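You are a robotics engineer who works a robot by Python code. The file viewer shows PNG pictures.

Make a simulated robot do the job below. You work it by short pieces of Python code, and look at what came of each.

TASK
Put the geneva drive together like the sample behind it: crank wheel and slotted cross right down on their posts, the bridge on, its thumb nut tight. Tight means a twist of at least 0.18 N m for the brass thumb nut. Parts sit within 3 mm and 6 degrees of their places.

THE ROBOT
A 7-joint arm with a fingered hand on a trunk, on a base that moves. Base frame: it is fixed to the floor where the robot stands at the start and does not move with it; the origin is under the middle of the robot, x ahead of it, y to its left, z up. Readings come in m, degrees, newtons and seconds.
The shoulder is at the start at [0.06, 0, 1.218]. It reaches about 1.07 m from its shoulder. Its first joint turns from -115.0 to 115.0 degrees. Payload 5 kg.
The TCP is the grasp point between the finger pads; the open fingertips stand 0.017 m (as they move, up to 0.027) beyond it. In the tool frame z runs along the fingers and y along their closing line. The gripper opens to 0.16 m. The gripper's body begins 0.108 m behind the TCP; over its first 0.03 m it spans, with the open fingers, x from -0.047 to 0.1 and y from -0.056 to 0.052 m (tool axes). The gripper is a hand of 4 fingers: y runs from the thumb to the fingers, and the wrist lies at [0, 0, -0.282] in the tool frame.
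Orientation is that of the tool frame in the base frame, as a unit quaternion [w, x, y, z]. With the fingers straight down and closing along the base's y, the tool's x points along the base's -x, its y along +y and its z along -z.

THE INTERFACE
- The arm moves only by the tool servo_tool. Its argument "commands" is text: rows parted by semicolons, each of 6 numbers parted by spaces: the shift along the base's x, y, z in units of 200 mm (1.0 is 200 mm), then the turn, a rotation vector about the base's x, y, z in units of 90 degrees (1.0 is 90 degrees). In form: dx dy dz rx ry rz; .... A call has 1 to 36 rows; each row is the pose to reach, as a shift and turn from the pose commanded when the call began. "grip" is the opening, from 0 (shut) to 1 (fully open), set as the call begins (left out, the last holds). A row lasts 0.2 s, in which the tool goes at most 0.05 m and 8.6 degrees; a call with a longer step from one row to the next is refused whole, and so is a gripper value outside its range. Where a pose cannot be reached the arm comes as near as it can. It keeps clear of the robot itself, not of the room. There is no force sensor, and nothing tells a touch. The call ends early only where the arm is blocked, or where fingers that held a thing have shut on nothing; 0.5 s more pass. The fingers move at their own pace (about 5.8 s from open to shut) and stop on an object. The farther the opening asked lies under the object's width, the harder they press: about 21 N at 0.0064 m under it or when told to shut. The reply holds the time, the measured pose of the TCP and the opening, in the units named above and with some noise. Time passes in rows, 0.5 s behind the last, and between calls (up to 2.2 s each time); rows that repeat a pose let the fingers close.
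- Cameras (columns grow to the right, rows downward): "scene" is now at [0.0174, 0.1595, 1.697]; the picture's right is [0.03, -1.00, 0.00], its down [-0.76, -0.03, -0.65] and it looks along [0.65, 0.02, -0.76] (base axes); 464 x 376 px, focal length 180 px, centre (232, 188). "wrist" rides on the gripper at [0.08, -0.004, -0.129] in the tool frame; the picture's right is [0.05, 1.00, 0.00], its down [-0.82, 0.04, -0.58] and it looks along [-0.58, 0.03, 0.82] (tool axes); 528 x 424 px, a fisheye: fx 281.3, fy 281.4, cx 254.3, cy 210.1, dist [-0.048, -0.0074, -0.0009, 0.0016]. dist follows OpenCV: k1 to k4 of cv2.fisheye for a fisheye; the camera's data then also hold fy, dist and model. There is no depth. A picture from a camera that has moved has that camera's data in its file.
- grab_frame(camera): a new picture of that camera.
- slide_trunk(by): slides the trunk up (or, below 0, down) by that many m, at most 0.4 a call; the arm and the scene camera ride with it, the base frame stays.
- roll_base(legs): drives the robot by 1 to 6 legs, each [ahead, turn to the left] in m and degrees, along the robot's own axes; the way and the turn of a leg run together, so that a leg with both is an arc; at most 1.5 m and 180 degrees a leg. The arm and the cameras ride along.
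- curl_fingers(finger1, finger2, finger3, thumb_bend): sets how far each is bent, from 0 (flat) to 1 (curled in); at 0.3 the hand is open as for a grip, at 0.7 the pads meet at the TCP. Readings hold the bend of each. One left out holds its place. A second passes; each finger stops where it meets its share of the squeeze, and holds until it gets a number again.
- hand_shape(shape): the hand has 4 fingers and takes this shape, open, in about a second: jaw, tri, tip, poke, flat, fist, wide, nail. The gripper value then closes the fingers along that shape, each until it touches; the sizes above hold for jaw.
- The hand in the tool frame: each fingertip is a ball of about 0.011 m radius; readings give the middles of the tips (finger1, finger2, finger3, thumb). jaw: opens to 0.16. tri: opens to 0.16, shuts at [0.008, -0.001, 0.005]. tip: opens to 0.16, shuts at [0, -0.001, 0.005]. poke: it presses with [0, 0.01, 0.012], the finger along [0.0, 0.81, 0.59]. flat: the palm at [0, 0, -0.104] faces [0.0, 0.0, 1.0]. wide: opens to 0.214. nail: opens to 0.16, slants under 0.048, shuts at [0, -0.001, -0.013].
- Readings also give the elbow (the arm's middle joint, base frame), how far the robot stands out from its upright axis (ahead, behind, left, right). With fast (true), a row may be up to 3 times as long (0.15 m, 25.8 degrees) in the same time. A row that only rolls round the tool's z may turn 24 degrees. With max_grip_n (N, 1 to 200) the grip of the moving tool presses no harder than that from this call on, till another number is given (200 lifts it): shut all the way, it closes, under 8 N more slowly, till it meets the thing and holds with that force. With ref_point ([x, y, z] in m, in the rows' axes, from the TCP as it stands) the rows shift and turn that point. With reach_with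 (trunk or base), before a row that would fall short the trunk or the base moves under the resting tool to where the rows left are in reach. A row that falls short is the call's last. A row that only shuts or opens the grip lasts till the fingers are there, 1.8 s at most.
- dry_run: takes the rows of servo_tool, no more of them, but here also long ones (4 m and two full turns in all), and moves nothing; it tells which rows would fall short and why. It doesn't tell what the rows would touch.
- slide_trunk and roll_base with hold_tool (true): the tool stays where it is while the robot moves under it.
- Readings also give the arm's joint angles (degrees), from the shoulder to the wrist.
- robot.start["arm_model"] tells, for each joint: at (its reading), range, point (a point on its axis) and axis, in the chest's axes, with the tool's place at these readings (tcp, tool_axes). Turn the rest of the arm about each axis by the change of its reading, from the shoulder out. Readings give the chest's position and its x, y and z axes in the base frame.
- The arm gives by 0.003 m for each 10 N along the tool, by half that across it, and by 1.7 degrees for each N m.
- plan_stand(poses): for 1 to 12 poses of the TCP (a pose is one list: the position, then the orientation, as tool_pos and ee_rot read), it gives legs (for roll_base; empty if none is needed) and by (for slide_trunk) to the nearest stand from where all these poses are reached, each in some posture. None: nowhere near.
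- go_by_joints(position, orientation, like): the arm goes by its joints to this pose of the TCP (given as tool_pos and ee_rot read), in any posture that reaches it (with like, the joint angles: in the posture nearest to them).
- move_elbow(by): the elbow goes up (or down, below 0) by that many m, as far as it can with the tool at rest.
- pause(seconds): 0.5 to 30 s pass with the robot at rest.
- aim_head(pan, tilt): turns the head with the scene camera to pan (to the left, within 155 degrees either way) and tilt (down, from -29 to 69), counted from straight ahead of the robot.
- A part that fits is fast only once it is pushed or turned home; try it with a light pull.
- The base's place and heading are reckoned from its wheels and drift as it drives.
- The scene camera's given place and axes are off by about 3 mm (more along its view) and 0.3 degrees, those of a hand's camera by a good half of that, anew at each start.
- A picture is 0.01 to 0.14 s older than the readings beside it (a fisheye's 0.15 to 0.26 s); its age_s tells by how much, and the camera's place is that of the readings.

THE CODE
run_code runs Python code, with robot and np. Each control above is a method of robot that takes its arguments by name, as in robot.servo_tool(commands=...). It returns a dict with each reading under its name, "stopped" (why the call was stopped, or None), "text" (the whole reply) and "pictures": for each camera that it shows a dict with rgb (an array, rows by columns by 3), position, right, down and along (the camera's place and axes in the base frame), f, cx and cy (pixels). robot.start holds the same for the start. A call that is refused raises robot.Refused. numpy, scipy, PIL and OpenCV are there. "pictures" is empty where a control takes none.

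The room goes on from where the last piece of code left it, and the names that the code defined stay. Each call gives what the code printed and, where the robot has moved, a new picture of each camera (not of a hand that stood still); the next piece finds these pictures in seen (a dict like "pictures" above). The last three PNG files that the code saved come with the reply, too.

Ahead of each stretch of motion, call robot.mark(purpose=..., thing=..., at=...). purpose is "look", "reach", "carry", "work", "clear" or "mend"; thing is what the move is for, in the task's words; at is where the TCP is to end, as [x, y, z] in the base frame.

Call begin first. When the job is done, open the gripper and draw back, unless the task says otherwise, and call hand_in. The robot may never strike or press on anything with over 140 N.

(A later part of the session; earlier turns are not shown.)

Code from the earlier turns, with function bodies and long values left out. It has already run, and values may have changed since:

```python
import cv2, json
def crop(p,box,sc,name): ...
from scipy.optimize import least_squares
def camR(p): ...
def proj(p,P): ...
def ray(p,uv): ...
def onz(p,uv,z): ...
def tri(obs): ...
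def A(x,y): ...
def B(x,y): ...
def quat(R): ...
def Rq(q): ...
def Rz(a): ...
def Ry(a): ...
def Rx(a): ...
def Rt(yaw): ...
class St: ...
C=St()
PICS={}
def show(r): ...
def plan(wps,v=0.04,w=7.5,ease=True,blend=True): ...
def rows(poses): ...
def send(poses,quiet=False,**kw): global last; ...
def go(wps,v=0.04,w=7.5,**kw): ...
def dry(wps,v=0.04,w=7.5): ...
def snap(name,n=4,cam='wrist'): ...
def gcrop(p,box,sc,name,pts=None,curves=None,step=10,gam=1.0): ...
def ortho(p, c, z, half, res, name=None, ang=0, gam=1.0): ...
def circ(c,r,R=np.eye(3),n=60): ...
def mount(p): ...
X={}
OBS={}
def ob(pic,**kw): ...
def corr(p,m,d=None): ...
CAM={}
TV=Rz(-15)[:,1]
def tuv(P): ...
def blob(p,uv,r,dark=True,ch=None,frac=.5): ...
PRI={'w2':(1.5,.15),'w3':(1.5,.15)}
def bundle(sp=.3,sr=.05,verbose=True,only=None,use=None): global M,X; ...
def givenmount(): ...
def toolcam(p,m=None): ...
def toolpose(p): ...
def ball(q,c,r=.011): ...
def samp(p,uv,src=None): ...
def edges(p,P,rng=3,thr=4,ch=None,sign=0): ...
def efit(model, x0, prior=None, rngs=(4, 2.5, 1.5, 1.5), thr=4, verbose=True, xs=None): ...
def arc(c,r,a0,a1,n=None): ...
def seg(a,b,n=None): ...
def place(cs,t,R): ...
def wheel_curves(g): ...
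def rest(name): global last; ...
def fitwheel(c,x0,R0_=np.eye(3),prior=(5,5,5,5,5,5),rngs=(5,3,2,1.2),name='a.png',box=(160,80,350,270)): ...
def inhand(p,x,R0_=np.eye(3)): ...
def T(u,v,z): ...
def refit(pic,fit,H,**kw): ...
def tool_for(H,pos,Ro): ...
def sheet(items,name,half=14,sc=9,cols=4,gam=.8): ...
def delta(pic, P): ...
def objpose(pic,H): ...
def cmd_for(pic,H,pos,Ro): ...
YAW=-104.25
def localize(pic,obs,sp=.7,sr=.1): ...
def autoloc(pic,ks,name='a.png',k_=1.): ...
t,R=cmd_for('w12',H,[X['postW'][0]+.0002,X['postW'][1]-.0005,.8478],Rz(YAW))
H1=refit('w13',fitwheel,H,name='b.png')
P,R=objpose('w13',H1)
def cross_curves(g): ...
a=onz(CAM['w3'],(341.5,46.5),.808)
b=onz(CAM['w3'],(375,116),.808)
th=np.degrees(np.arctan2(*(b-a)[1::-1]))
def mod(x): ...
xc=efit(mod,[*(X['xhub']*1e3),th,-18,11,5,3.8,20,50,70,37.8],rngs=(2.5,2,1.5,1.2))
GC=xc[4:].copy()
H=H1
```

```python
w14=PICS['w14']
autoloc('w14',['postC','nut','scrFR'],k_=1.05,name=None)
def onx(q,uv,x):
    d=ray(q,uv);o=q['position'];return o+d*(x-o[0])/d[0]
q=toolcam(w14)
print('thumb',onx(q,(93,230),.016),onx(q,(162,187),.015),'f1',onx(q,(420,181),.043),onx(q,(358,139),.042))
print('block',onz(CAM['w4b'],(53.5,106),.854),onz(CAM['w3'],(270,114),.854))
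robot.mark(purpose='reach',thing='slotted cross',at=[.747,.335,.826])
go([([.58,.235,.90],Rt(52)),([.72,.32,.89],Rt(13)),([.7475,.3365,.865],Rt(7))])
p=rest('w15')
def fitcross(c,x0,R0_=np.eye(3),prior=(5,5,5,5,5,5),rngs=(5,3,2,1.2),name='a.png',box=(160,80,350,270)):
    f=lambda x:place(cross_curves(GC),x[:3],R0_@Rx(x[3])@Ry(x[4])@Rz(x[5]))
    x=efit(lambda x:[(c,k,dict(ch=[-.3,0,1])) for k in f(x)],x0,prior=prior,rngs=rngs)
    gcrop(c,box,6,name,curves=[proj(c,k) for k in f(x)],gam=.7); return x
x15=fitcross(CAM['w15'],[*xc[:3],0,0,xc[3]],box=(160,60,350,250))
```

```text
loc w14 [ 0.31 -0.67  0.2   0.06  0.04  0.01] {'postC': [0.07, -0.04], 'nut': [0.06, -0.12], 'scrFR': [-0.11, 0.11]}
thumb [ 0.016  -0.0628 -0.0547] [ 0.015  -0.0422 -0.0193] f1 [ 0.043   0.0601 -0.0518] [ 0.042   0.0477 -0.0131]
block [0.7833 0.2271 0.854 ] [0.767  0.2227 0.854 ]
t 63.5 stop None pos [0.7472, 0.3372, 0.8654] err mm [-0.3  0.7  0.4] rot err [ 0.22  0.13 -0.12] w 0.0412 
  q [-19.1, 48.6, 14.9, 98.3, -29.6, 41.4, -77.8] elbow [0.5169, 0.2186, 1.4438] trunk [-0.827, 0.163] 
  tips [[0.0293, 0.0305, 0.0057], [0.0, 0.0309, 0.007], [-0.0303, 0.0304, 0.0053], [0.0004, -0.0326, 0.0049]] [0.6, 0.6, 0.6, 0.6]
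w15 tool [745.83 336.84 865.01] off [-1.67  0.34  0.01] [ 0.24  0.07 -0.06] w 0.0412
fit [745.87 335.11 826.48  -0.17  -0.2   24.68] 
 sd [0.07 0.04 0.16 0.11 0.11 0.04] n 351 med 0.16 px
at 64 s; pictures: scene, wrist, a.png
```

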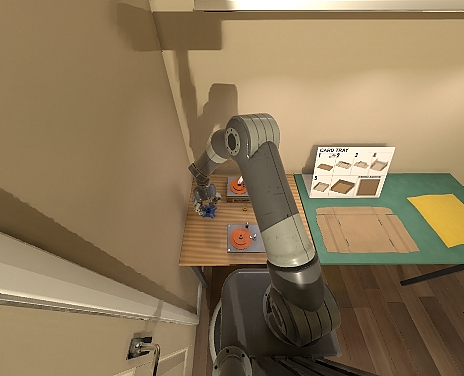

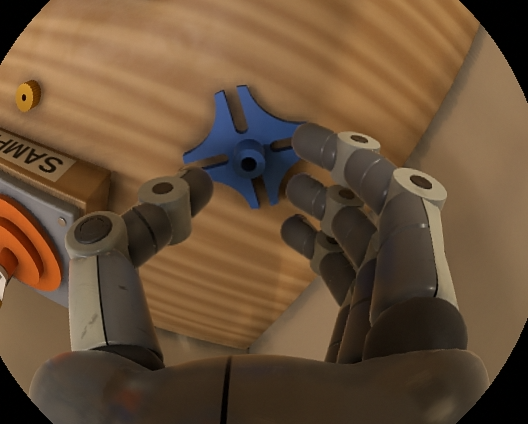

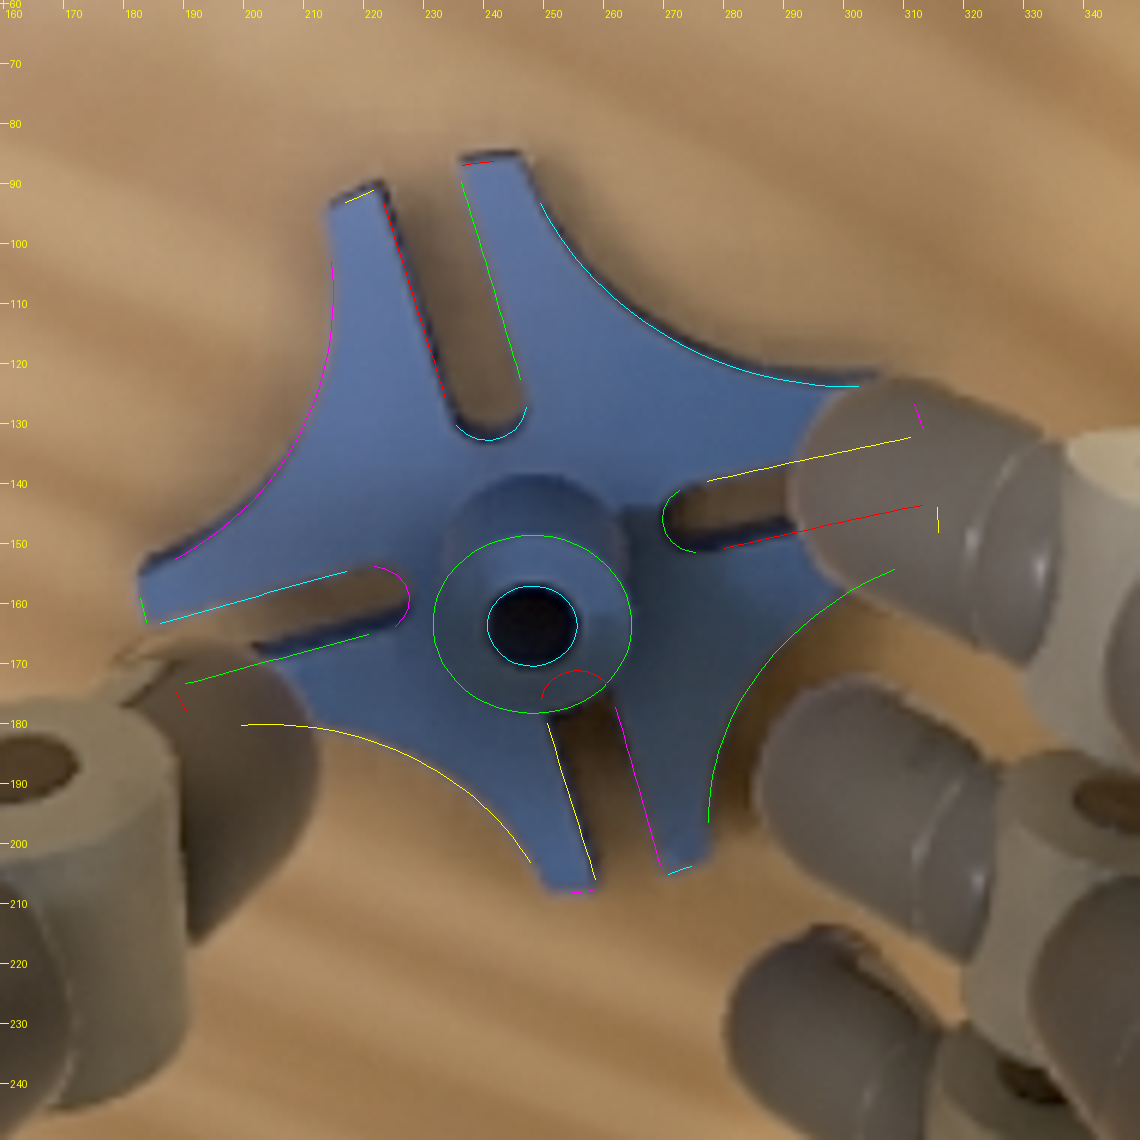

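```python
w15=PICS['w15']
ob('w15',xhub=blob(w15,(248,163.5),11),nut=blob(w15,proj(CAM['w15'],X['nut'])[0],4.5))
t,R=toolpose(w15)
tg=x15[:3]*1e-3-R@np.array([.7,.5,.3])*1e-3
go([(tg-C.off,None)],v=.013,grip=0.034/0.16)
p=rest('w16'); t,R=toolpose(p)
x16=fitcross(CAM['w16'],[*x15[:3],0,0,x15[5]],name=None); H=inhand(p,x16); print(H[0]*1e3)
if abs(H[0][0]-.0007)<.0013:
    send([(C.p,C.R)]*2,grip=0.014/0.16)
    robot.mark(purpose='carry',thing='slotted cross',at=[0.524,0.140,0.85])
    go([(C.p+[0,0,0.03],None)],v=.012)
    p=rest('w17'); H=refit('w17',fitcross,H)
```

```text
t 65.2 stop None pos [0.7479, 0.3338, 0.826] err mm [-0.4 -0.6 -0.8] rot err [ 0.35 -0.09 -0.12] w 0.0337 
  q [-19.6, 53.0, 13.8, 97.0, -30.0, 37.7, -76.1] elbow [0.5327, 0.2219, 1.4206] trunk [-0.827, 0.163] 
  tips [[0.0301, 0.0286, 0.0069], [0.0, 0.0275, 0.0069], [-0.0303, 0.0284, 0.0056], [0.0003, -0.0293, 0.0042]] [0.61, 0.61, 0.62, 0.62]
w16 tool [748.62 333.67 827.34] off [ 0.32 -0.69  0.58] [ 0.21  0.12 -0.06] w 0.0342
fit [746.79 334.58 827.72  -0.23  -0.63  24.75] 
 sd [0.08 0.04 0.14 0.12 0.13 0.05] n 266 med 0.23 px
[ 1.7028  1.1243 -0.3704]
t 67.2 stop None pos [0.7477, 0.334, 0.8263] err mm [-0.6 -0.4 -0.5] rot err [ 0.45  0.14 -0.12] w 0.0139 
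  q [-19.4, 52.9, 14.0, 97.1, -29.9, 37.6, -76.2] elbow [0.5331, 0.2193, 1.4213] trunk [-0.827, 0.163] 
  tips [[0.0299, 0.013, 0.005], [0.0004, 0.0218, 0.007], [-0.0297, 0.0104, 0.0044], [0.0007, -0.0173, 0.0021]] [0.7, 0.64, 0.7, 0.67]
t 68.5 stop None pos [0.7472, 0.3329, 0.8563] err mm [-1.1 -1.5 -0.5] rot err [ 0.23  0.01 -0.12] w 0.0149 
  q [-18.8, 49.6, 14.8, 98.1, -29.9, 40.4, -77.6] elbow [0.5198, 0.2154, 1.4386] trunk [-0.827, 0.163] 
  tips [[0.0308, 0.0163, 0.0062], [0.0002, 0.0209, 0.0071], [-0.0298, 0.0133, 0.0056], [-0.0003, -0.0205, 0.0043]] [0.68, 0.65, 0.69, 0.66]
w17 tool [748.7  334.13 855.18] off [ 0.41 -0.23 -1.58] [ 0.34  0.04 -0.09] w 0.0132
fit [746.52 334.81 855.79  -0.23  -0.75   1.46] 
 sd [0.09 0.05 0.18 0.16 0.14 0.07] n 215 med 0.23 px
obj at [746.52 334.81 855.79] axis tilt x,y [-1.48 -0.01] yaw 26.18 in tool [ 2.09  0.94 -0.6 ]
at 69 s; pictures: scene, wrist, a.png
```

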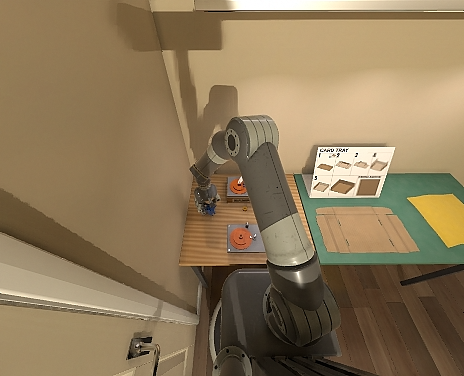

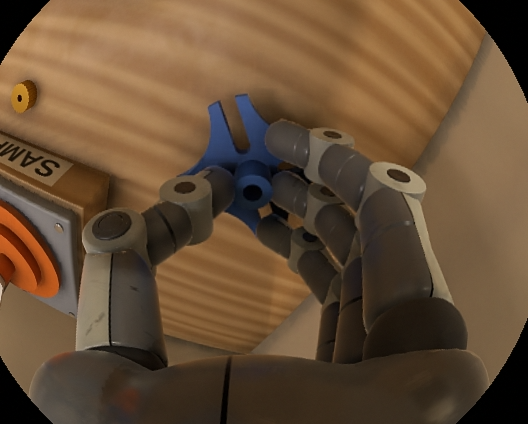

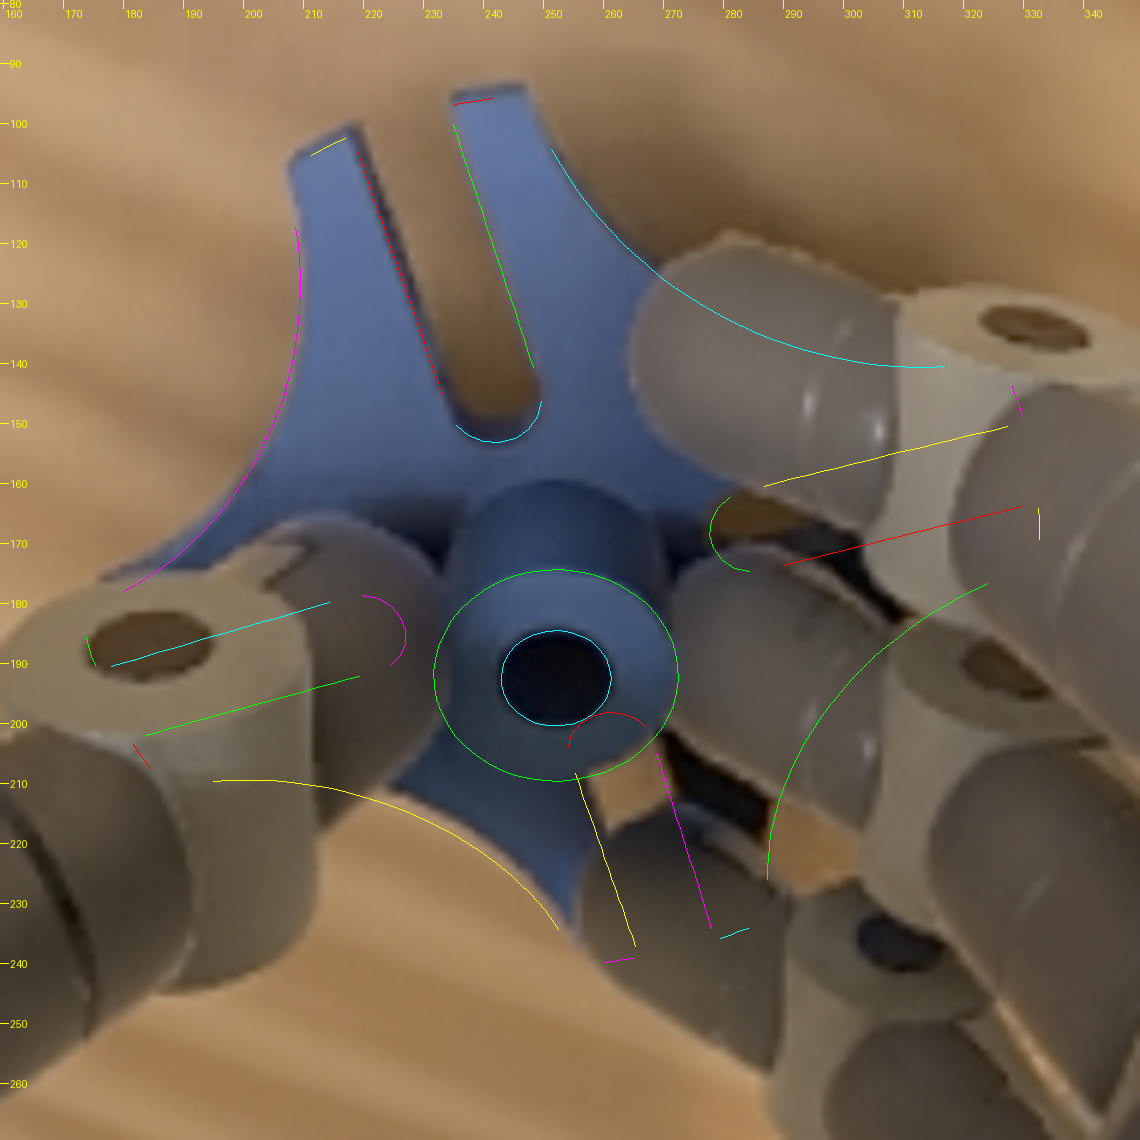

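```python
def polymask(polys):
    m=np.zeros((424,528),np.uint8)
    for q in polys: cv2.fillPoly(m,[np.array(q,np.int32)],1)
    return lambda e: m[np.clip(np.round(e[:,1]).astype(int),0,423),np.clip(np.round(e[:,0]).astype(int),0,527)]==0
def handmask(p,grow=.0015):
    q=toolcam(p,np.zeros(6)); T_=np.array(p['last']['fingertips']); polys=[]
    for i,c in enumerate(T_):
        sg=1 if i<3 else -1; r=.0113 if i<3 else .0125
        j1=c+[0,sg*(.017 if i<3 else .010),-.02 if i<3 else -.024]; j2=np.array([c[0],c[1]+sg*.03,-.053]); j3=np.array([c[0],sg*.04,-.1])
        for a,b,ra,rb in((c,j1,r,.0135 if i<3 else .018),(j1,j2,.014 if i<3 else .019,.017),(j2,j3,.019,.019)):
            polys.append(cv2.convexHull(np.r_[ball(q,a,ra+grow),ball(q,b,rb+grow)].astype(np.float32))[:,0])
    return polys
def cross_curves(g):
    z1,r3,r4,sw,s0,ro,ad,ar=g
    cs=[arc((0,0,0),r3,0,360,70),arc((0,0,0),r4,0,360,40)]
    for k in range(4):
        one=[seg((s0+2,sw,z1),(ro-2,sw,z1),24),seg((s0+2,-sw,z1),(ro-2,-sw,z1),24),arc((s0,0,z1),sw,110,250,12),
             arc((ad/2**.5,ad/2**.5,z1),ar,225-36,225+36,44),arc((0,0,z1),ro,7,12,6),arc((0,0,z1),ro,-12,-7,6)]
        cs+=[c@Rz(90*k).T for c in one]
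    return cs
def cross_terms(c,g,t,R,hm):
    cs=place(cross_curves(g),t,R)
    d=R.T@(c['position']*1e3-t); a=np.round(np.degrees(np.arctan2(d[1],d[0]))/5)*5
    foot=place([arc((0,0,g[0]),g[1],a-45,a+45,20)],t,R)[0]
    return [(c,k,dict(ch=[-.3,0,1],mask=hm[0] if i<3 else hm[1],thr=3)) for i,k in enumerate([foot]+cs)]
def cmasks(c,g,t,R):
    hp=handmask(c); hub=cv2.convexHull(np.concatenate([proj(c,k) for k in place([arc((0,0,0),12.3,0,360,30),arc((0,0,g[0]),12.3,0,360,30)],t,R)]).astype(np.float32))[:,0]
    return polymask(hp),polymask(hp+[hub])
hm15=cmasks(CAM['w15'],GC,x15[:3],Rz(x15[5])); hm16=cmasks(CAM['w16'],GC,x16[:3],Rz(x16[5]))
def mod(x): return cross_terms(CAM['w15'],x[8:],x[:3],Rz(x[3]),hm15)+cross_terms(CAM['w16'],x[8:],x[4:7],Rz(x[7]),hm16)
x=efit(mod,[x15[0],x15[1],826,24.7,747.5,x16[1],826,24.7,*GC],prior=[3,3,.3,2,3,3,.3,2,1,.3,.3,.5,1,1,.3,1],rngs=(2,1.5,1.2,1.2))
GC=x[8:].copy()
def fitcross(c,x0,R0_=np.eye(3),prior=(3,3,3,3,3,5),rngs=(4,2.5,1.5,1.2,1.2),name='a.png',box=(160,80,350,270)):
    RR=lambda x:R0_@Rx(x[3])@Ry(x[4])@Rz(x[5]); hm=cmasks(c,GC,np.array(x0[:3]),RR(x0))
    f=lambda x:cross_terms(c,GC,x[:3],RR(x),hm)
    x=efit(f,x0,prior=prior,rngs=rngs)
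    if name: gcrop(c,box,6,name,curves=[proj(c,k[1]) for k in f(x)]+[np.r_[q,q[:1]] for q in handmask(c)][::3],gam=.7)
    return x
fitcross(CAM['w16'],[*x[4:7],0,0,x[7]],name='b.png')
H=(np.array([1.0,1.0,1.1])*1e-3,H[1]); H=refit('w17',fitcross,H)
```

```text
fit [746.15 335.11 825.97  24.71 747.24 334.56 827.03  24.69 -18.98  11.04   5.21   4.61  20.27  49.57  70.27  38.26] 
 sd [0.14 0.02 0.29 0.03 0.16 0.03 0.26 0.03 0.07 0.03 0.03 0.02 0.06 0.1  0.25 0.22] n 822 med 0.08 px
fit [747.22 334.59 827.05  -0.14  -0.05  24.67] 
 sd [0.05 0.03 0.09 0.1  0.09 0.04] n 339 med 0.09 px
fit [746.81 334.82 855.21   0.24   0.01   0.04] 
 sd [0.08 0.04 0.15 0.15 0.18 0.08] n 237 med 0.13 px
obj at [746.81 334.82 855.21] axis tilt x,y [-1.37 -0.23] yaw 26.22 in tool [ 1.79  0.91 -0.02]
at 69 s; pictures: b.png, a.png
```

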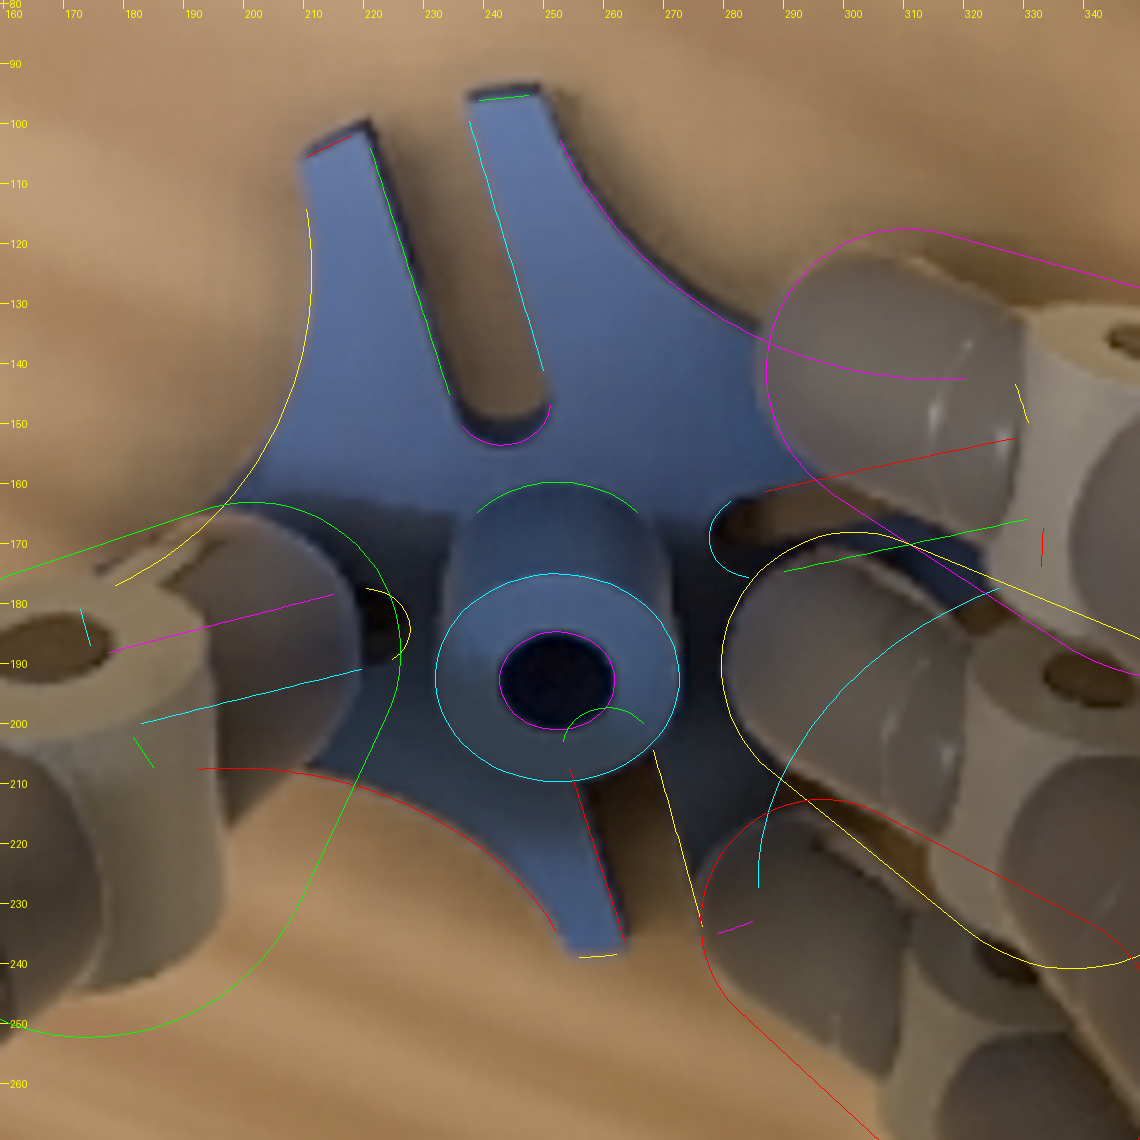

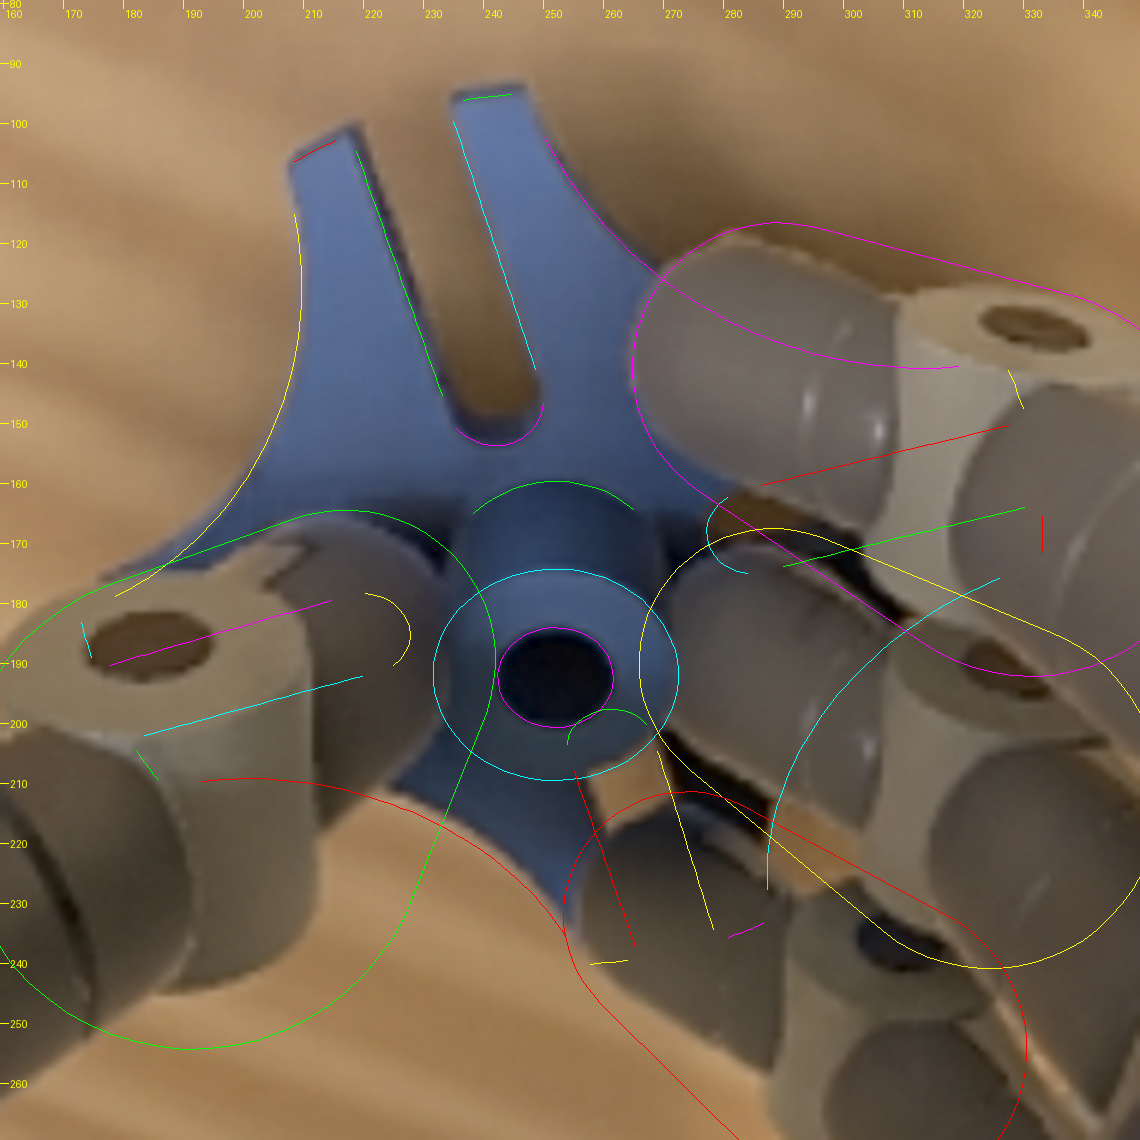

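```python
YC=YAW+180
t,R=tool_for(H,X['postC']*[1,1,0]+TV*.052+[0,0,.895],Rz(YC))
W=[([.72,.318,.895],Rt(14)),([.58,.235,.905],Rt(50)),(t+[.001,.0005,0],R)]
dry(W); go(W)
p=rest('w18'); H=refit('w18',fitcross,H,name=None)
ks=['postC','stud','scrNR','scrFR','nut','postW','scrNL','s_scrL']
sheet([('w18',proj(CAM['w18'],X[k])[0],k) for k in ks],'a.png',half=16,cols=4,sc=9)
sheet([(n,proj(CAM[n],X[k])[0],k) for n in('w13','w14') for k in ['postC','stud','postW','scrFR']],'b.png',half=16,cols=4,sc=9)
```

```text
every row is in reach
fingertips at the last pose, as now bent (base frame): [[0.508, 0.176, 0.888], [0.523, 0.202, 0.887], [0.543, 0.224, 0.887], [0.556, 0.18, 0.89]]
t 71.3 stop None pos [0.5396, 0.1899, 0.8938] err mm [-0.4 -1.9 -1.1] rot err [ 0.04  0.05 -0.34] w 0.0136 
  q [3.8, 28.2, 21.6, 139.4, -42.2, 21.5, -115.5] elbow [0.4135, 0.1295, 1.5405] trunk [-0.827, 0.163] 
  tips [[0.0297, 0.017, 0.0064], [-0.0002, 0.0207, 0.0071], [-0.0303, 0.0164, 0.0055], [-0.0001, -0.0211, 0.0044]] [0.66, 0.65, 0.67, 0.67]
w18 tool [539.47 191.97 893.79] off [-0.55  0.19 -1.14] [-0.07  0.    0.06] w 0.0136
fit [538.22 191.05 892.79   2.61   0.29   0.1 ] 
 sd [0.05 0.08 0.16 0.14 0.16 0.08] n 229 med 0.11 px
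obj at [538.22 191.05 892.79] axis tilt x,y [ 2.61 -0.3 ] yaw 75.92 in tool [1.43 0.53 1.04]
at 72 s; pictures: scene, wrist, a.png, b.png
```

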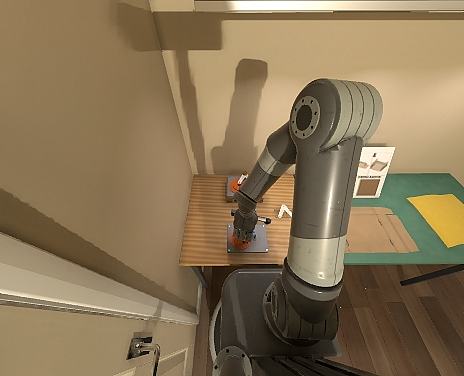

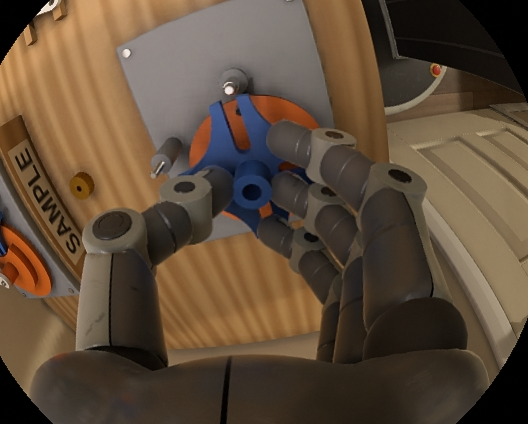

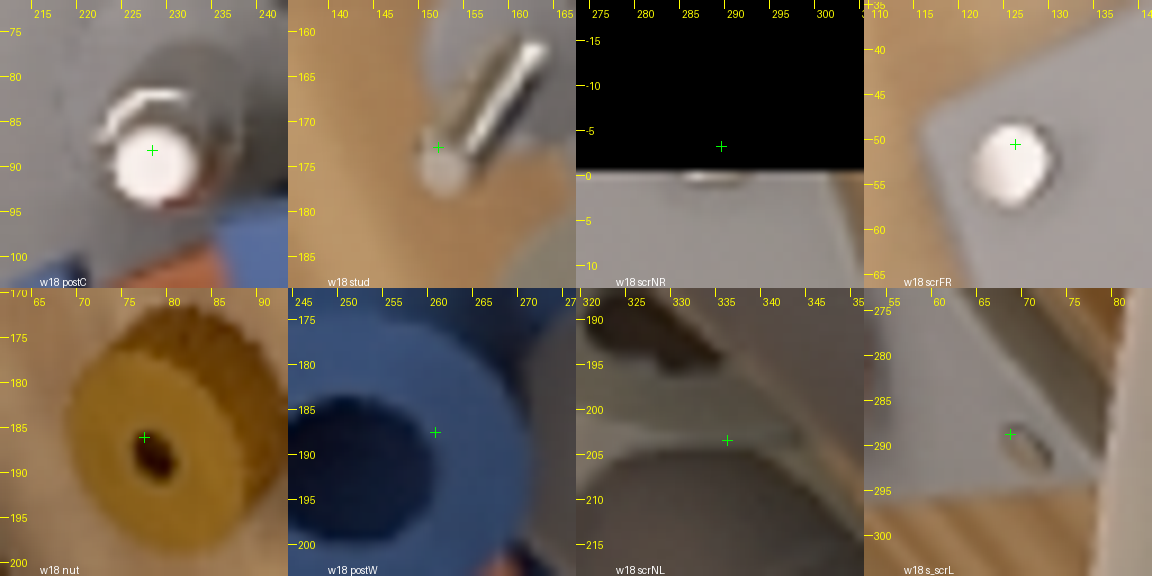

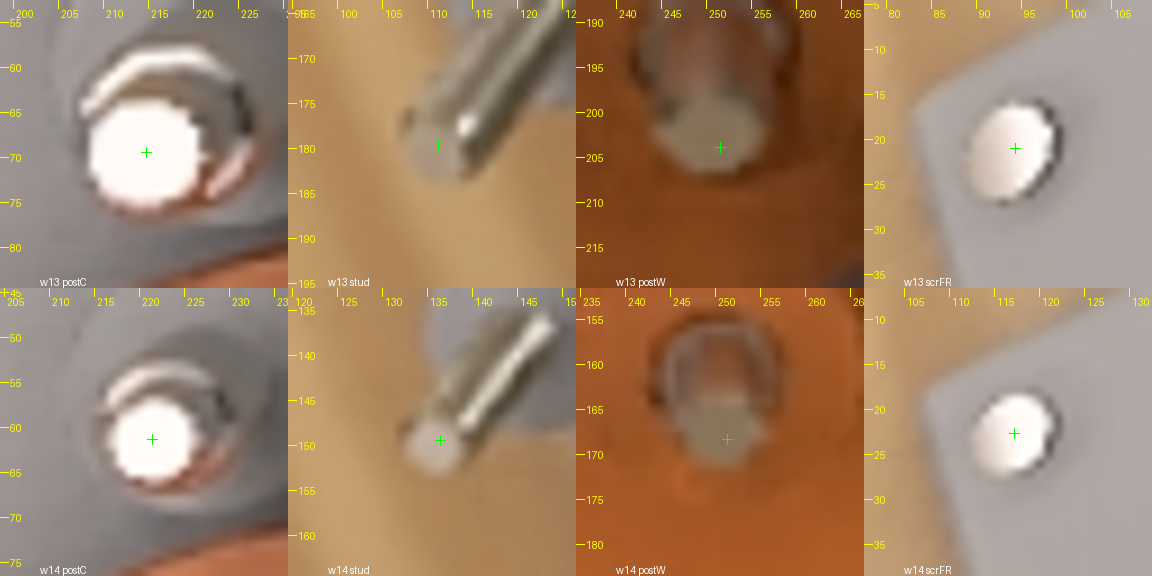

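```python
w18=PICS['w18']
ob('w18',postC=blob(w18,(228.7,89.8),5.75,dark=False),stud=(152.7,175.3),scrFR=(125.9,52.8),nut=blob(w18,(78.6,188.4),5),s_scrL=(70.7,290.3))
ob('w13',stud=(110.6,180.1),postW=(250.4,202.3),scrFR=(93.8,21.4))
ob('w14',stud=(135.7,150.1),postW=(250.4,168.2),scrFR=(117.1,22.8))
ob('w9',s_scrL=(51.2,260.3)); ob('w11',stud=(133.6,148.2))
M0=M.copy(); bundle(sp=.7,sr=.1,only=['postW','postC','stud','scrFR','scrNR','scrNL','scrFL','nut','xhub','hub'])
H=refit('w18',fitcross,H,name='a.png')
P,R=objpose('w18',H); print(P)
```

```text
mount [ 2.0262 -0.6413 -0.8835 -0.1079 -0.0407 -0.1031] +- [0.6649 1.2332 1.7411 0.1013 0.1068 0.1476]
w1 d [-0.13  0.15  0.36  0.06  0.03 -0.07] rms 0.19 {}
w10 d [ 0.43  0.25 -0.12 -0.01 -0.01 -0.01] rms 0.08 {}
w11 d [-1.03  0.61  0.32 -0.04 -0.03 -0.07] rms 0.06 {}
w12 d [-0.15  0.13  0.36  0.01  0.03 -0.03] rms 0.08 {}
w13 d [ 0.68 -0.22 -0.35  0.01  0.07  0.03] rms 0.13 {}
w14 d [ 0.5  -0.79  0.34  0.04  0.03 -0.05] rms 0.09 {}
w15 d [ 0.14  0.49  0.19 -0.03  0.02 -0.01] rms 0.02 {}
w18 d [ 0.08 -0.64 -0.64  0.   -0.18  0.36] rms 0.12 {}
w2 d [ 0.79 -0.26 -1.15  0.08  0.05  0.01] rms 0.11 {}
w3 d [ 0.2   0.56 -0.89  0.05  0.05 -0.1 ] rms 0.14 {}
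w4b d [-0.11 -0.11 -0.04 -0.05  0.01 -0.  ] rms 0.14 {}
w5 d [ 0.08 -0.12 -0.01  0.01  0.    0.  ] rms 0.01 {}
w7 d [-0.41 -0.3   0.91 -0.08 -0.04  0.02] rms 0.18 {}
w8 d [ 0.4  -0.33 -0.58  0.05 -0.02  0.02] rms 0.09 {}
w9 d [-0.43  0.64 -0.33 -0.04  0.    0.  ] rms 0.12 {}
nut [0.7093 0.1323 0.8125] [0.5 0.4 2.2]
hub [0.9272 0.2954 0.8355] [0.8 0.7 2.3]
scrNR [0.4548 0.1019 0.8142] [0.8 1.4 2.9]
scrNL [0.501  0.28   0.8132] [0.7 0.8 2.2]
scrFL [0.6235 0.2472 0.8165] [1.2 0.6 2.7]
postW [0.5415 0.2077 0.8585] [0.6 0.7 2.1]
stud [0.5947 0.1577 0.8668] [0.5 0.5 2.1]
xhub [0.7468 0.3354 0.8259] [0.8 0.7 2.3]
scrFR [0.5792 0.069  0.8141] [0.8 0.8 2.7]
postC [0.5239 0.14   0.858 ] [0.6 0.7 2.2]
fit [538.19 190.95 892.66  -0.04  -0.02   0.05] 
 sd [0.05 0.08 0.16 0.14 0.16 0.08] n 229 med 0.11 px
obj at [538.19 190.95 892.66] axis tilt x,y [ 2.56 -0.31] yaw 75.97 in tool [1.52 0.5  1.17]
[0.538  0.19   0.8928]
at 72 s; pictures: a.png
```

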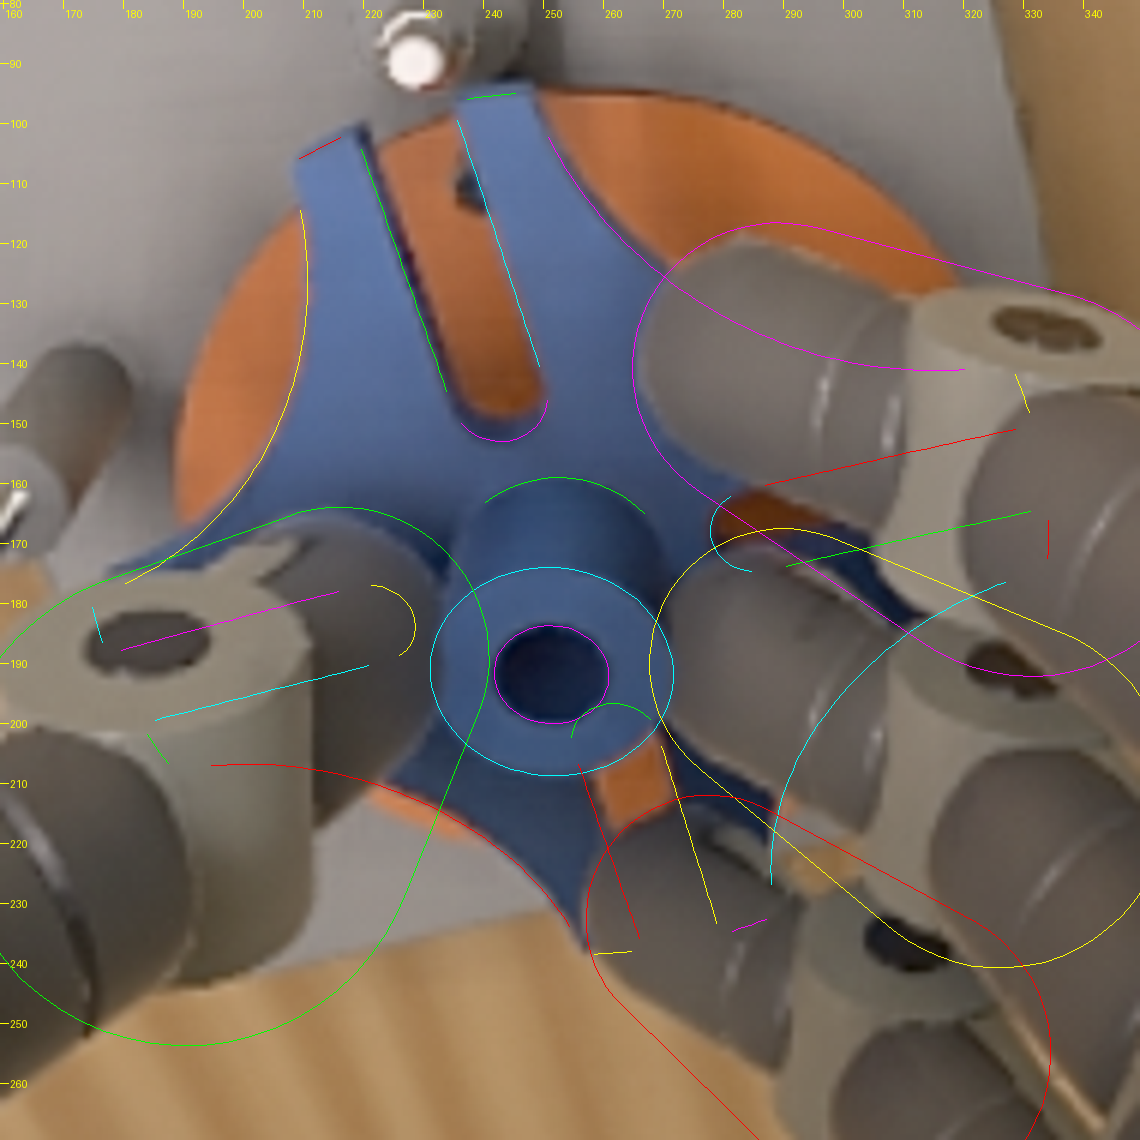

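```python
d=X['postC']-X['postW']; YAW=np.degrees(np.arctan2(d[1],d[0])); YC=YAW+180; print(YAW)
t,R=cmd_for('w18',H,[*X['postC'][:2],.887],Rz(YC))
go([(t,R)],v=.02)
p=rest('w19'); H=refit('w19',fitcross,H,name=None)
autoloc('w19',['scrFR','scrNR'],name=None)
P,R=objpose('w19',H); print('bottom - post',(P-R[:,2]*.024-X['postC'])*1e3,np.degrees(R[:2,2]))
ks=['scrNR','scrFR','nut','s_scrR','s_scrL','s_postC','s_postW','s_pin']
sheet([('w19',proj(CAM['w19'],X[k])[0],k) for k in ks],'a.png',half=16,cols=4,sc=9)
```

```text
-104.58896566633567
t 73.0 stop None pos [0.5255, 0.1409, 0.8881] err mm [-0.3 -0.9 -1.1] rot err [ 0.16  0.18 -0.06] w 0.0136 
  q [7.3, 27.0, 16.1, 143.2, -46.3, 14.1, -115.7] elbow [0.3985, 0.1153, 1.5451] trunk [-0.827, 0.163] 
  tips [[0.0297, 0.017, 0.0064], [-0.0002, 0.0207, 0.0071], [-0.0303, 0.0164, 0.0055], [-0.0001, -0.0211, 0.0044]] [0.66, 0.65, 0.67, 0.67]
w19 tool [525.27 142.89 888.28] off [-0.52  1.07 -0.87] [ 0.16  0.1  -0.06] w 0.0136
fit [524.11 141.94 886.93  -0.49  -0.41  -0.07] 
 sd [0.05 0.07 0.13 0.14 0.15 0.08] n 242 med 0.12 px
obj at [524.11 141.94 886.93] axis tilt x,y [-0.52 -0.47] yaw 75.63 in tool [1.43 0.48 1.34]
loc w19 [ 0.63  1.42 -4.1  -0.02 -0.06  0.15] {'scrFR': [-0.31, -0.12], 'scrNR': [0.26, 0.15]}
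bottom - post [-0.6746  1.4651  9.0844] [-0.5034 -0.5073]
at 73 s; pictures: scene, wrist, a.png
```

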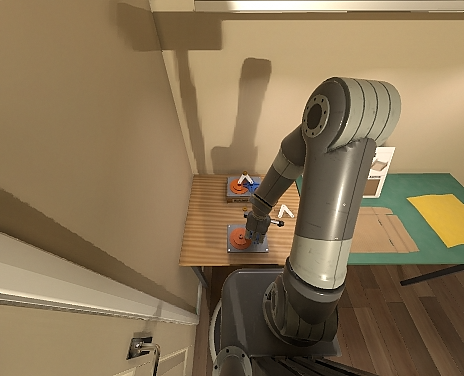

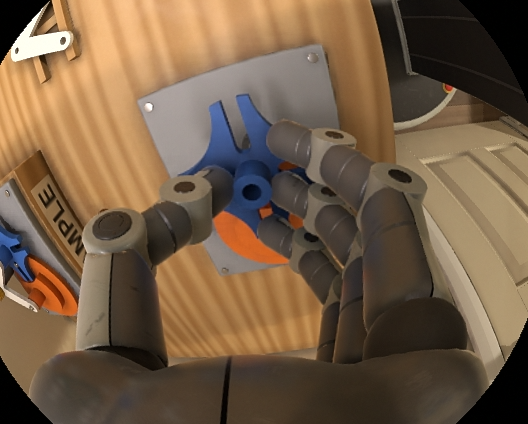

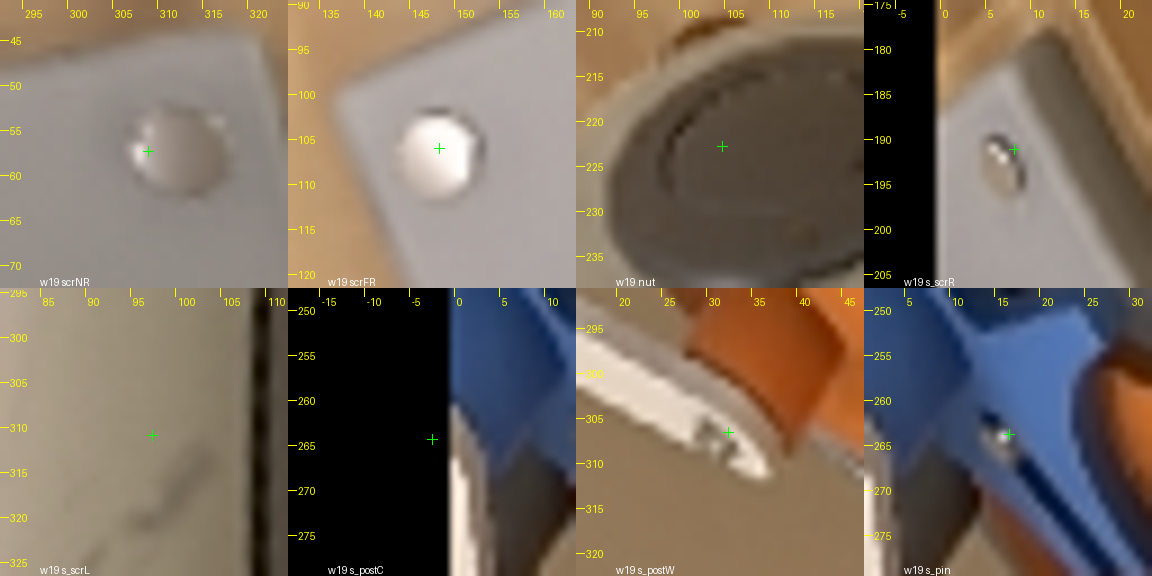

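```python
def disc(pic,uv,z,r,free_r=.3,rngs=(2,1.5,1.2),thr=2,**o):
    c=CAM[pic]; P=onz(c,uv,z)*1e3
    x=efit(lambda x:[(c,arc((x[0],x[1],P[2]),x[2],0,360,40)*1e-3,dict(thr=thr,**o))],[P[0],P[1],r],prior=[2,2,free_r],rngs=rngs,verbose=False)
    return proj(c,np.array([x[0],x[1],P[2]])*1e-3)[0],x[2]
ob('w19',scrNR=(311.3,57.2),scrFR=(148.3,106.8),scrFL=(224,270),s_scrR=(6.8,193),s_postW=(30.5,307.2))
it=[]
for k in('scrNR','scrFR','scrFL','scrNL'):
    for pic,uv in OBS[k].items():
        u2,r_=disc(pic,uv,.8138,3.9); print(k,pic,np.round(u2-uv,2),round(r_,2)); it.append((pic,u2,k))
sheet(it,'a.png',half=10,sc=11,cols=6)
```

```text
scrNR w1 [0.04 0.03] 3.38
scrNR w2 [-0.02  0.35] 3.32
scrNR w19 [1.4  0.59] 3.92
scrFR w2 [0.11 0.12] 3.11
scrFR w9 [ 0.1  -0.07] 3.41
scrFR w10 [-0.16  0.1 ] 3.41
scrFR w11 [-0.22  0.14] 3.42
scrFR w12 [-0.25  0.14] 3.44
scrFR w13 [-0.07 -0.08] 3.45
scrFR w14 [-0.06 -0.13] 3.38
scrFR w18 [ 0.02 -0.1 ] 3.39
scrFR w19 [-0.09 -0.11] 3.37
scrFL w1 [-0.76 -0.25] 2.51
scrFL w2 [-0.97 -0.51] 1.7
scrFL w19 [0.41 0.03] 4.34
scrNL w1 [0.2  0.09] 3.61
scrNL w2 [0.46 0.26] 3.78
scrNL w7 [0.15 1.04] 3.76
at 73 s; pictures: a.png
```

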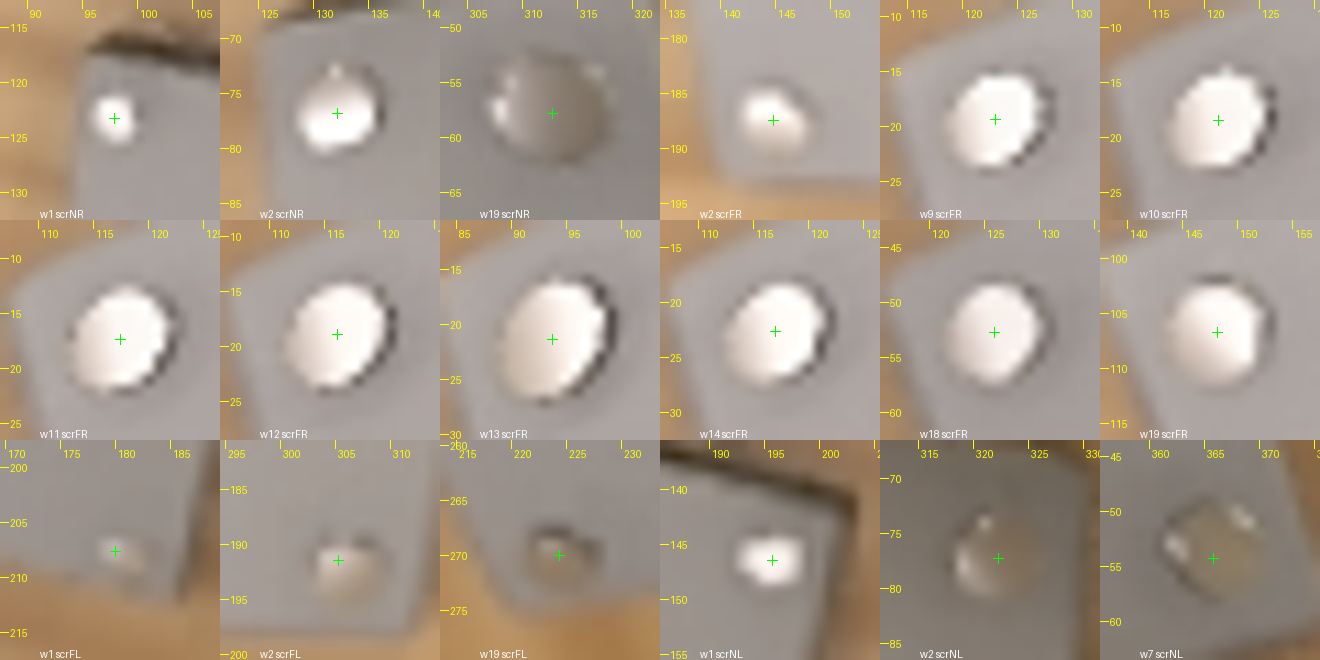

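```python
ob('w19',scrNR=(311.8,57.3),scrFL=(224.6,270.6),scrFR=(148.2,106.7)); ob('w2',scrFL=(306,192)); ob('w1',scrFL=(180.5,208.1))
SAMEZ=[('scrNR','scrFR'),('scrFR','scrFL'),('scrFL','scrNL'),('postW','postC'),('s_scrR','s_scrL')]
def bundle(sp=.6,sr=.1,verbose=True,only=None,use=None,rep_pics=None):
    global M,X
    O={k:{p:uv for p,uv in o.items() if use is None or p in use} for k,o in OBS.items()}
    keys=[k for k in O if len(O[k])>=2]; pics=sorted({p for k in keys for p in O[k]})
    x0=np.r_[np.zeros(6+6*len(pics)),np.concatenate([tri([(PICS[p],uv) for p,uv in O[k].items()])[0]*1e3 for k in keys])]
    n0=6+6*len(pics)
    idx={p:[i for i,k in enumerate(keys) if p in O[k]] for p in pics}
    uvs={p:np.array([O[keys[i]][p] for i in idx[p]]) for p in pics}
    pr=np.array([np.repeat(PRI.get(p,(sp,sr)),3) for p in pics])
    sz=[(keys.index(a),keys.index(b)) for a,b in SAMEZ if a in keys and b in keys]
    def res(x,rep=False):
        m=x[:6]; D=x[6:n0].reshape(-1,6); P=x[n0:].reshape(-1,3)*1e-3
        out=[m[:2]/1.5,m[2:3]/2.5,m[3:]/.25,(D/pr).ravel(),[(P[a,2]-P[b,2])*1e4 for a,b in sz]]
        for j,p in enumerate(pics):
            e=proj(corr(PICS[p],m,D[j]),P[idx[p]])-uvs[p]; out.append(e.ravel()/.25)
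            if rep and (rep_pics is None or p in rep_pics): print(p,'d',np.round(D[j],2),'rms %.2f'%np.sqrt((e**2).mean()),{keys[i]:np.round(q,1).tolist() for i,q in zip(idx[p],e) if np.abs(q).max()>.5})
        return np.concatenate(out)
    so=least_squares(res,x0,loss='soft_l1',f_scale=2); x=so.x
    sd=np.sqrt(np.diag(np.linalg.inv(so.jac.T@so.jac)))
    M=x[:6]; print('mount',M)
    if verbose: res(x,True)
    for p in PICS: CAM[p]=corr(PICS[p],M,x[6+6*pics.index(p):12+6*pics.index(p)] if p in pics else None)
    for i,k in enumerate(keys):
        X[k]=x[n0+3*i:n0+3*i+3]*1e-3
        if verbose and (only is None or k in only): print(k,np.round(X[k]*1e3,2),np.round(sd[n0+3*i:n0+3*i+3],1))
bundle(only=['postW','postC','stud','scrFR','scrNR','scrNL','scrFL','nut'],rep_pics=['w18','w19','w13'])
H=refit('w19',fitcross,H,name=None)
P,R=objpose('w19',H); print('bottom - post',(P-R[:,2]*.024-X['postC'])*1e3,np.degrees(R[:2,2]))
d=X['postC']-X['postW']; YAW=np.degrees(np.arctan2(d[1],d[0])); YC=YAW+180; print(YAW)
for k in ['postW','stud','scrFR','scrNR','scrNL','scrFL']: print(k,Rz(YAW+90).T@(X[k]-X['postC'])*1e3)
```

```text
mount [ 1.9509 -0.7067 -0.2818 -0.0615 -0.0257 -0.0579]
w13 d [ 0.71 -0.12 -0.33  0.01  0.08  0.05] rms 0.12 {}
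w18 d [ 0.15 -0.49 -0.56 -0.01 -0.19  0.37] rms 0.14 {}
w19 d [-0.26 -0.46 -0.31  0.07 -0.05 -0.08] rms 0.18 {}
nut [709.29 132.47 811.88] [0.4 0.4 2.1]
scrNR [454.78 101.87 813.48] [0.7 0.8 2.1]
scrNL [501.05 280.13 813.47] [0.7 0.7 2.1]
scrFL [625.47 247.08 813.48] [0.6 0.6 2.1]
postW [541.53 207.9  858.13] [0.6 0.6 2. ]
stud [594.69 157.96 866.42] [0.5 0.5 2. ]
scrFR [579.24  69.28 813.48] [0.6 0.6 2.1]
postC [523.84 140.3  858.12] [0.6 0.6 2. ]
fit [524.24 142.08 886.34   0.05   0.03  -0.03] 
 sd [0.05 0.07 0.13 0.14 0.15 0.08] n 242 med 0.12 px
obj at [524.24 142.08 886.34] axis tilt x,y [-0.47 -0.45] yaw 75.6 in tool [1.24 0.46 1.93]
bottom - post [0.6123 1.0783 4.1232] [-0.5055 -0.3401]
-104.66470857029994
postW [-0.     69.8738  0.0066]
stud [64.0808 35.0163  8.2967]
scrFR [ 71.5779 -54.688  -44.6394]
scrNR [-57.0709 -54.6671 -44.6453]
scrNL [-57.4396 129.5007 -44.6565]
scrFL [ 71.2878 129.0254 -44.6409]
at 73 s; pictures: none, as the robot has not moved
```

```python
def track(pic,ref,ks,half=9):
    # follow flat landmarks from an earlier picture by warping through their own plane
    o={}
    for k in ks:
        P=onz(CAM[ref],OBS[k][ref],X[k][2]); res=.00025
        a=ortho(CAM[ref],P,P[2],half*1e-3,res).astype(np.float32); b=ortho(CAM[pic],P,P[2],(half+4)*1e-3,res).astype(np.float32)
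        m=cv2.matchTemplate(b,a,cv2.TM_CCOEFF_NORMED); i,j=np.unravel_index(m.argmax(),m.shape); c=(m.shape[0]-1)/2
        if min(i,j)==0 or max(i,j)==m.shape[0]-1: print('lost',k); continue
        sub=lambda l,c_,r:(l-r)/(2*(l-2*c_+r))
        di=i+sub(*m[i-1:i+2,j])-c; dj=j+sub(*m[i,j-1:j+2])-c
        o[k]=proj(CAM[pic],P+[-di*res,-dj*res,0])[0]
        if m.max()<.9: print(k,'match',m.max())
    return o
t,R=cmd_for('w19',H,[*X['postC'][:2],X['postC'][2]+.024-.005],Rz(YC)); print((t-C.p)*1e3)
go([(t+[0,0,.006],R),(t,R)],v=.004)
p=rest('w20'); H=refit('w20',fitcross,H,name=None)
LK=['scrFR','scrNR','scrFL','s_scrR']
localize('w20',track('w20','w19',LK))
P,R=objpose('w20',H); print('bottom - post',(P-R[:,2]*.024-X['postC'])*1e3,np.degrees(R[:2,2]))
sheet([('w20',OBS[k]['w20'],k) for k in LK],'a.png',half=12,cols=4,sc=11)
```

```text
[-0.3793 -0.9295 -9.1358]
t 74.6 stop None pos [0.5252, 0.1392, 0.8795] err mm [-0.2 -1.7 -0.5] rot err [ 0.13  0.12 -0.3 ] w 0.0136 
  q [5.0, 28.6, 13.9, 142.5, -47.2, 13.6, -113.7] elbow [0.4122, 0.1209, 1.5415] trunk [-0.827, 0.163] 
  tips [[0.0297, 0.017, 0.0064], [-0.0002, 0.0207, 0.0071], [-0.0303, 0.0164, 0.0055], [-0.0001, -0.0211, 0.0044]] [0.66, 0.65, 0.67, 0.67]
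w20 tool [526.94 140.25 879.35] off [ 1.53 -0.64 -0.67] [ 0.07  0.28 -0.24] w 0.0136
fit [525.88 139.42 877.41   0.04  -0.16   0.04] 
 sd [0.05 0.07 0.14 0.14 0.17 0.09] n 238 med 0.11 px
obj at [525.88 139.42 877.41] axis tilt x,y [ 0.22 -0.18] yaw 75.17 in tool [1.25 0.46 1.94]
scrNR match 0.8950238
s_scrR match 0.00057271676
loc w20 [ 1.37 -0.07  0.01  0.03 -0.03  0.14] {'scrFR': [-0.05, 0.14], 'scrNR': [-0.03, 0.19], 'scrFL': [0.71, -0.16], 's_scrR': [-0.73, -0.32]}
bottom - post [ 0.7447 -0.2438 -4.8363] [ 0.2827 -0.186 ]
at 75 s; pictures: scene, wrist, a.png
```

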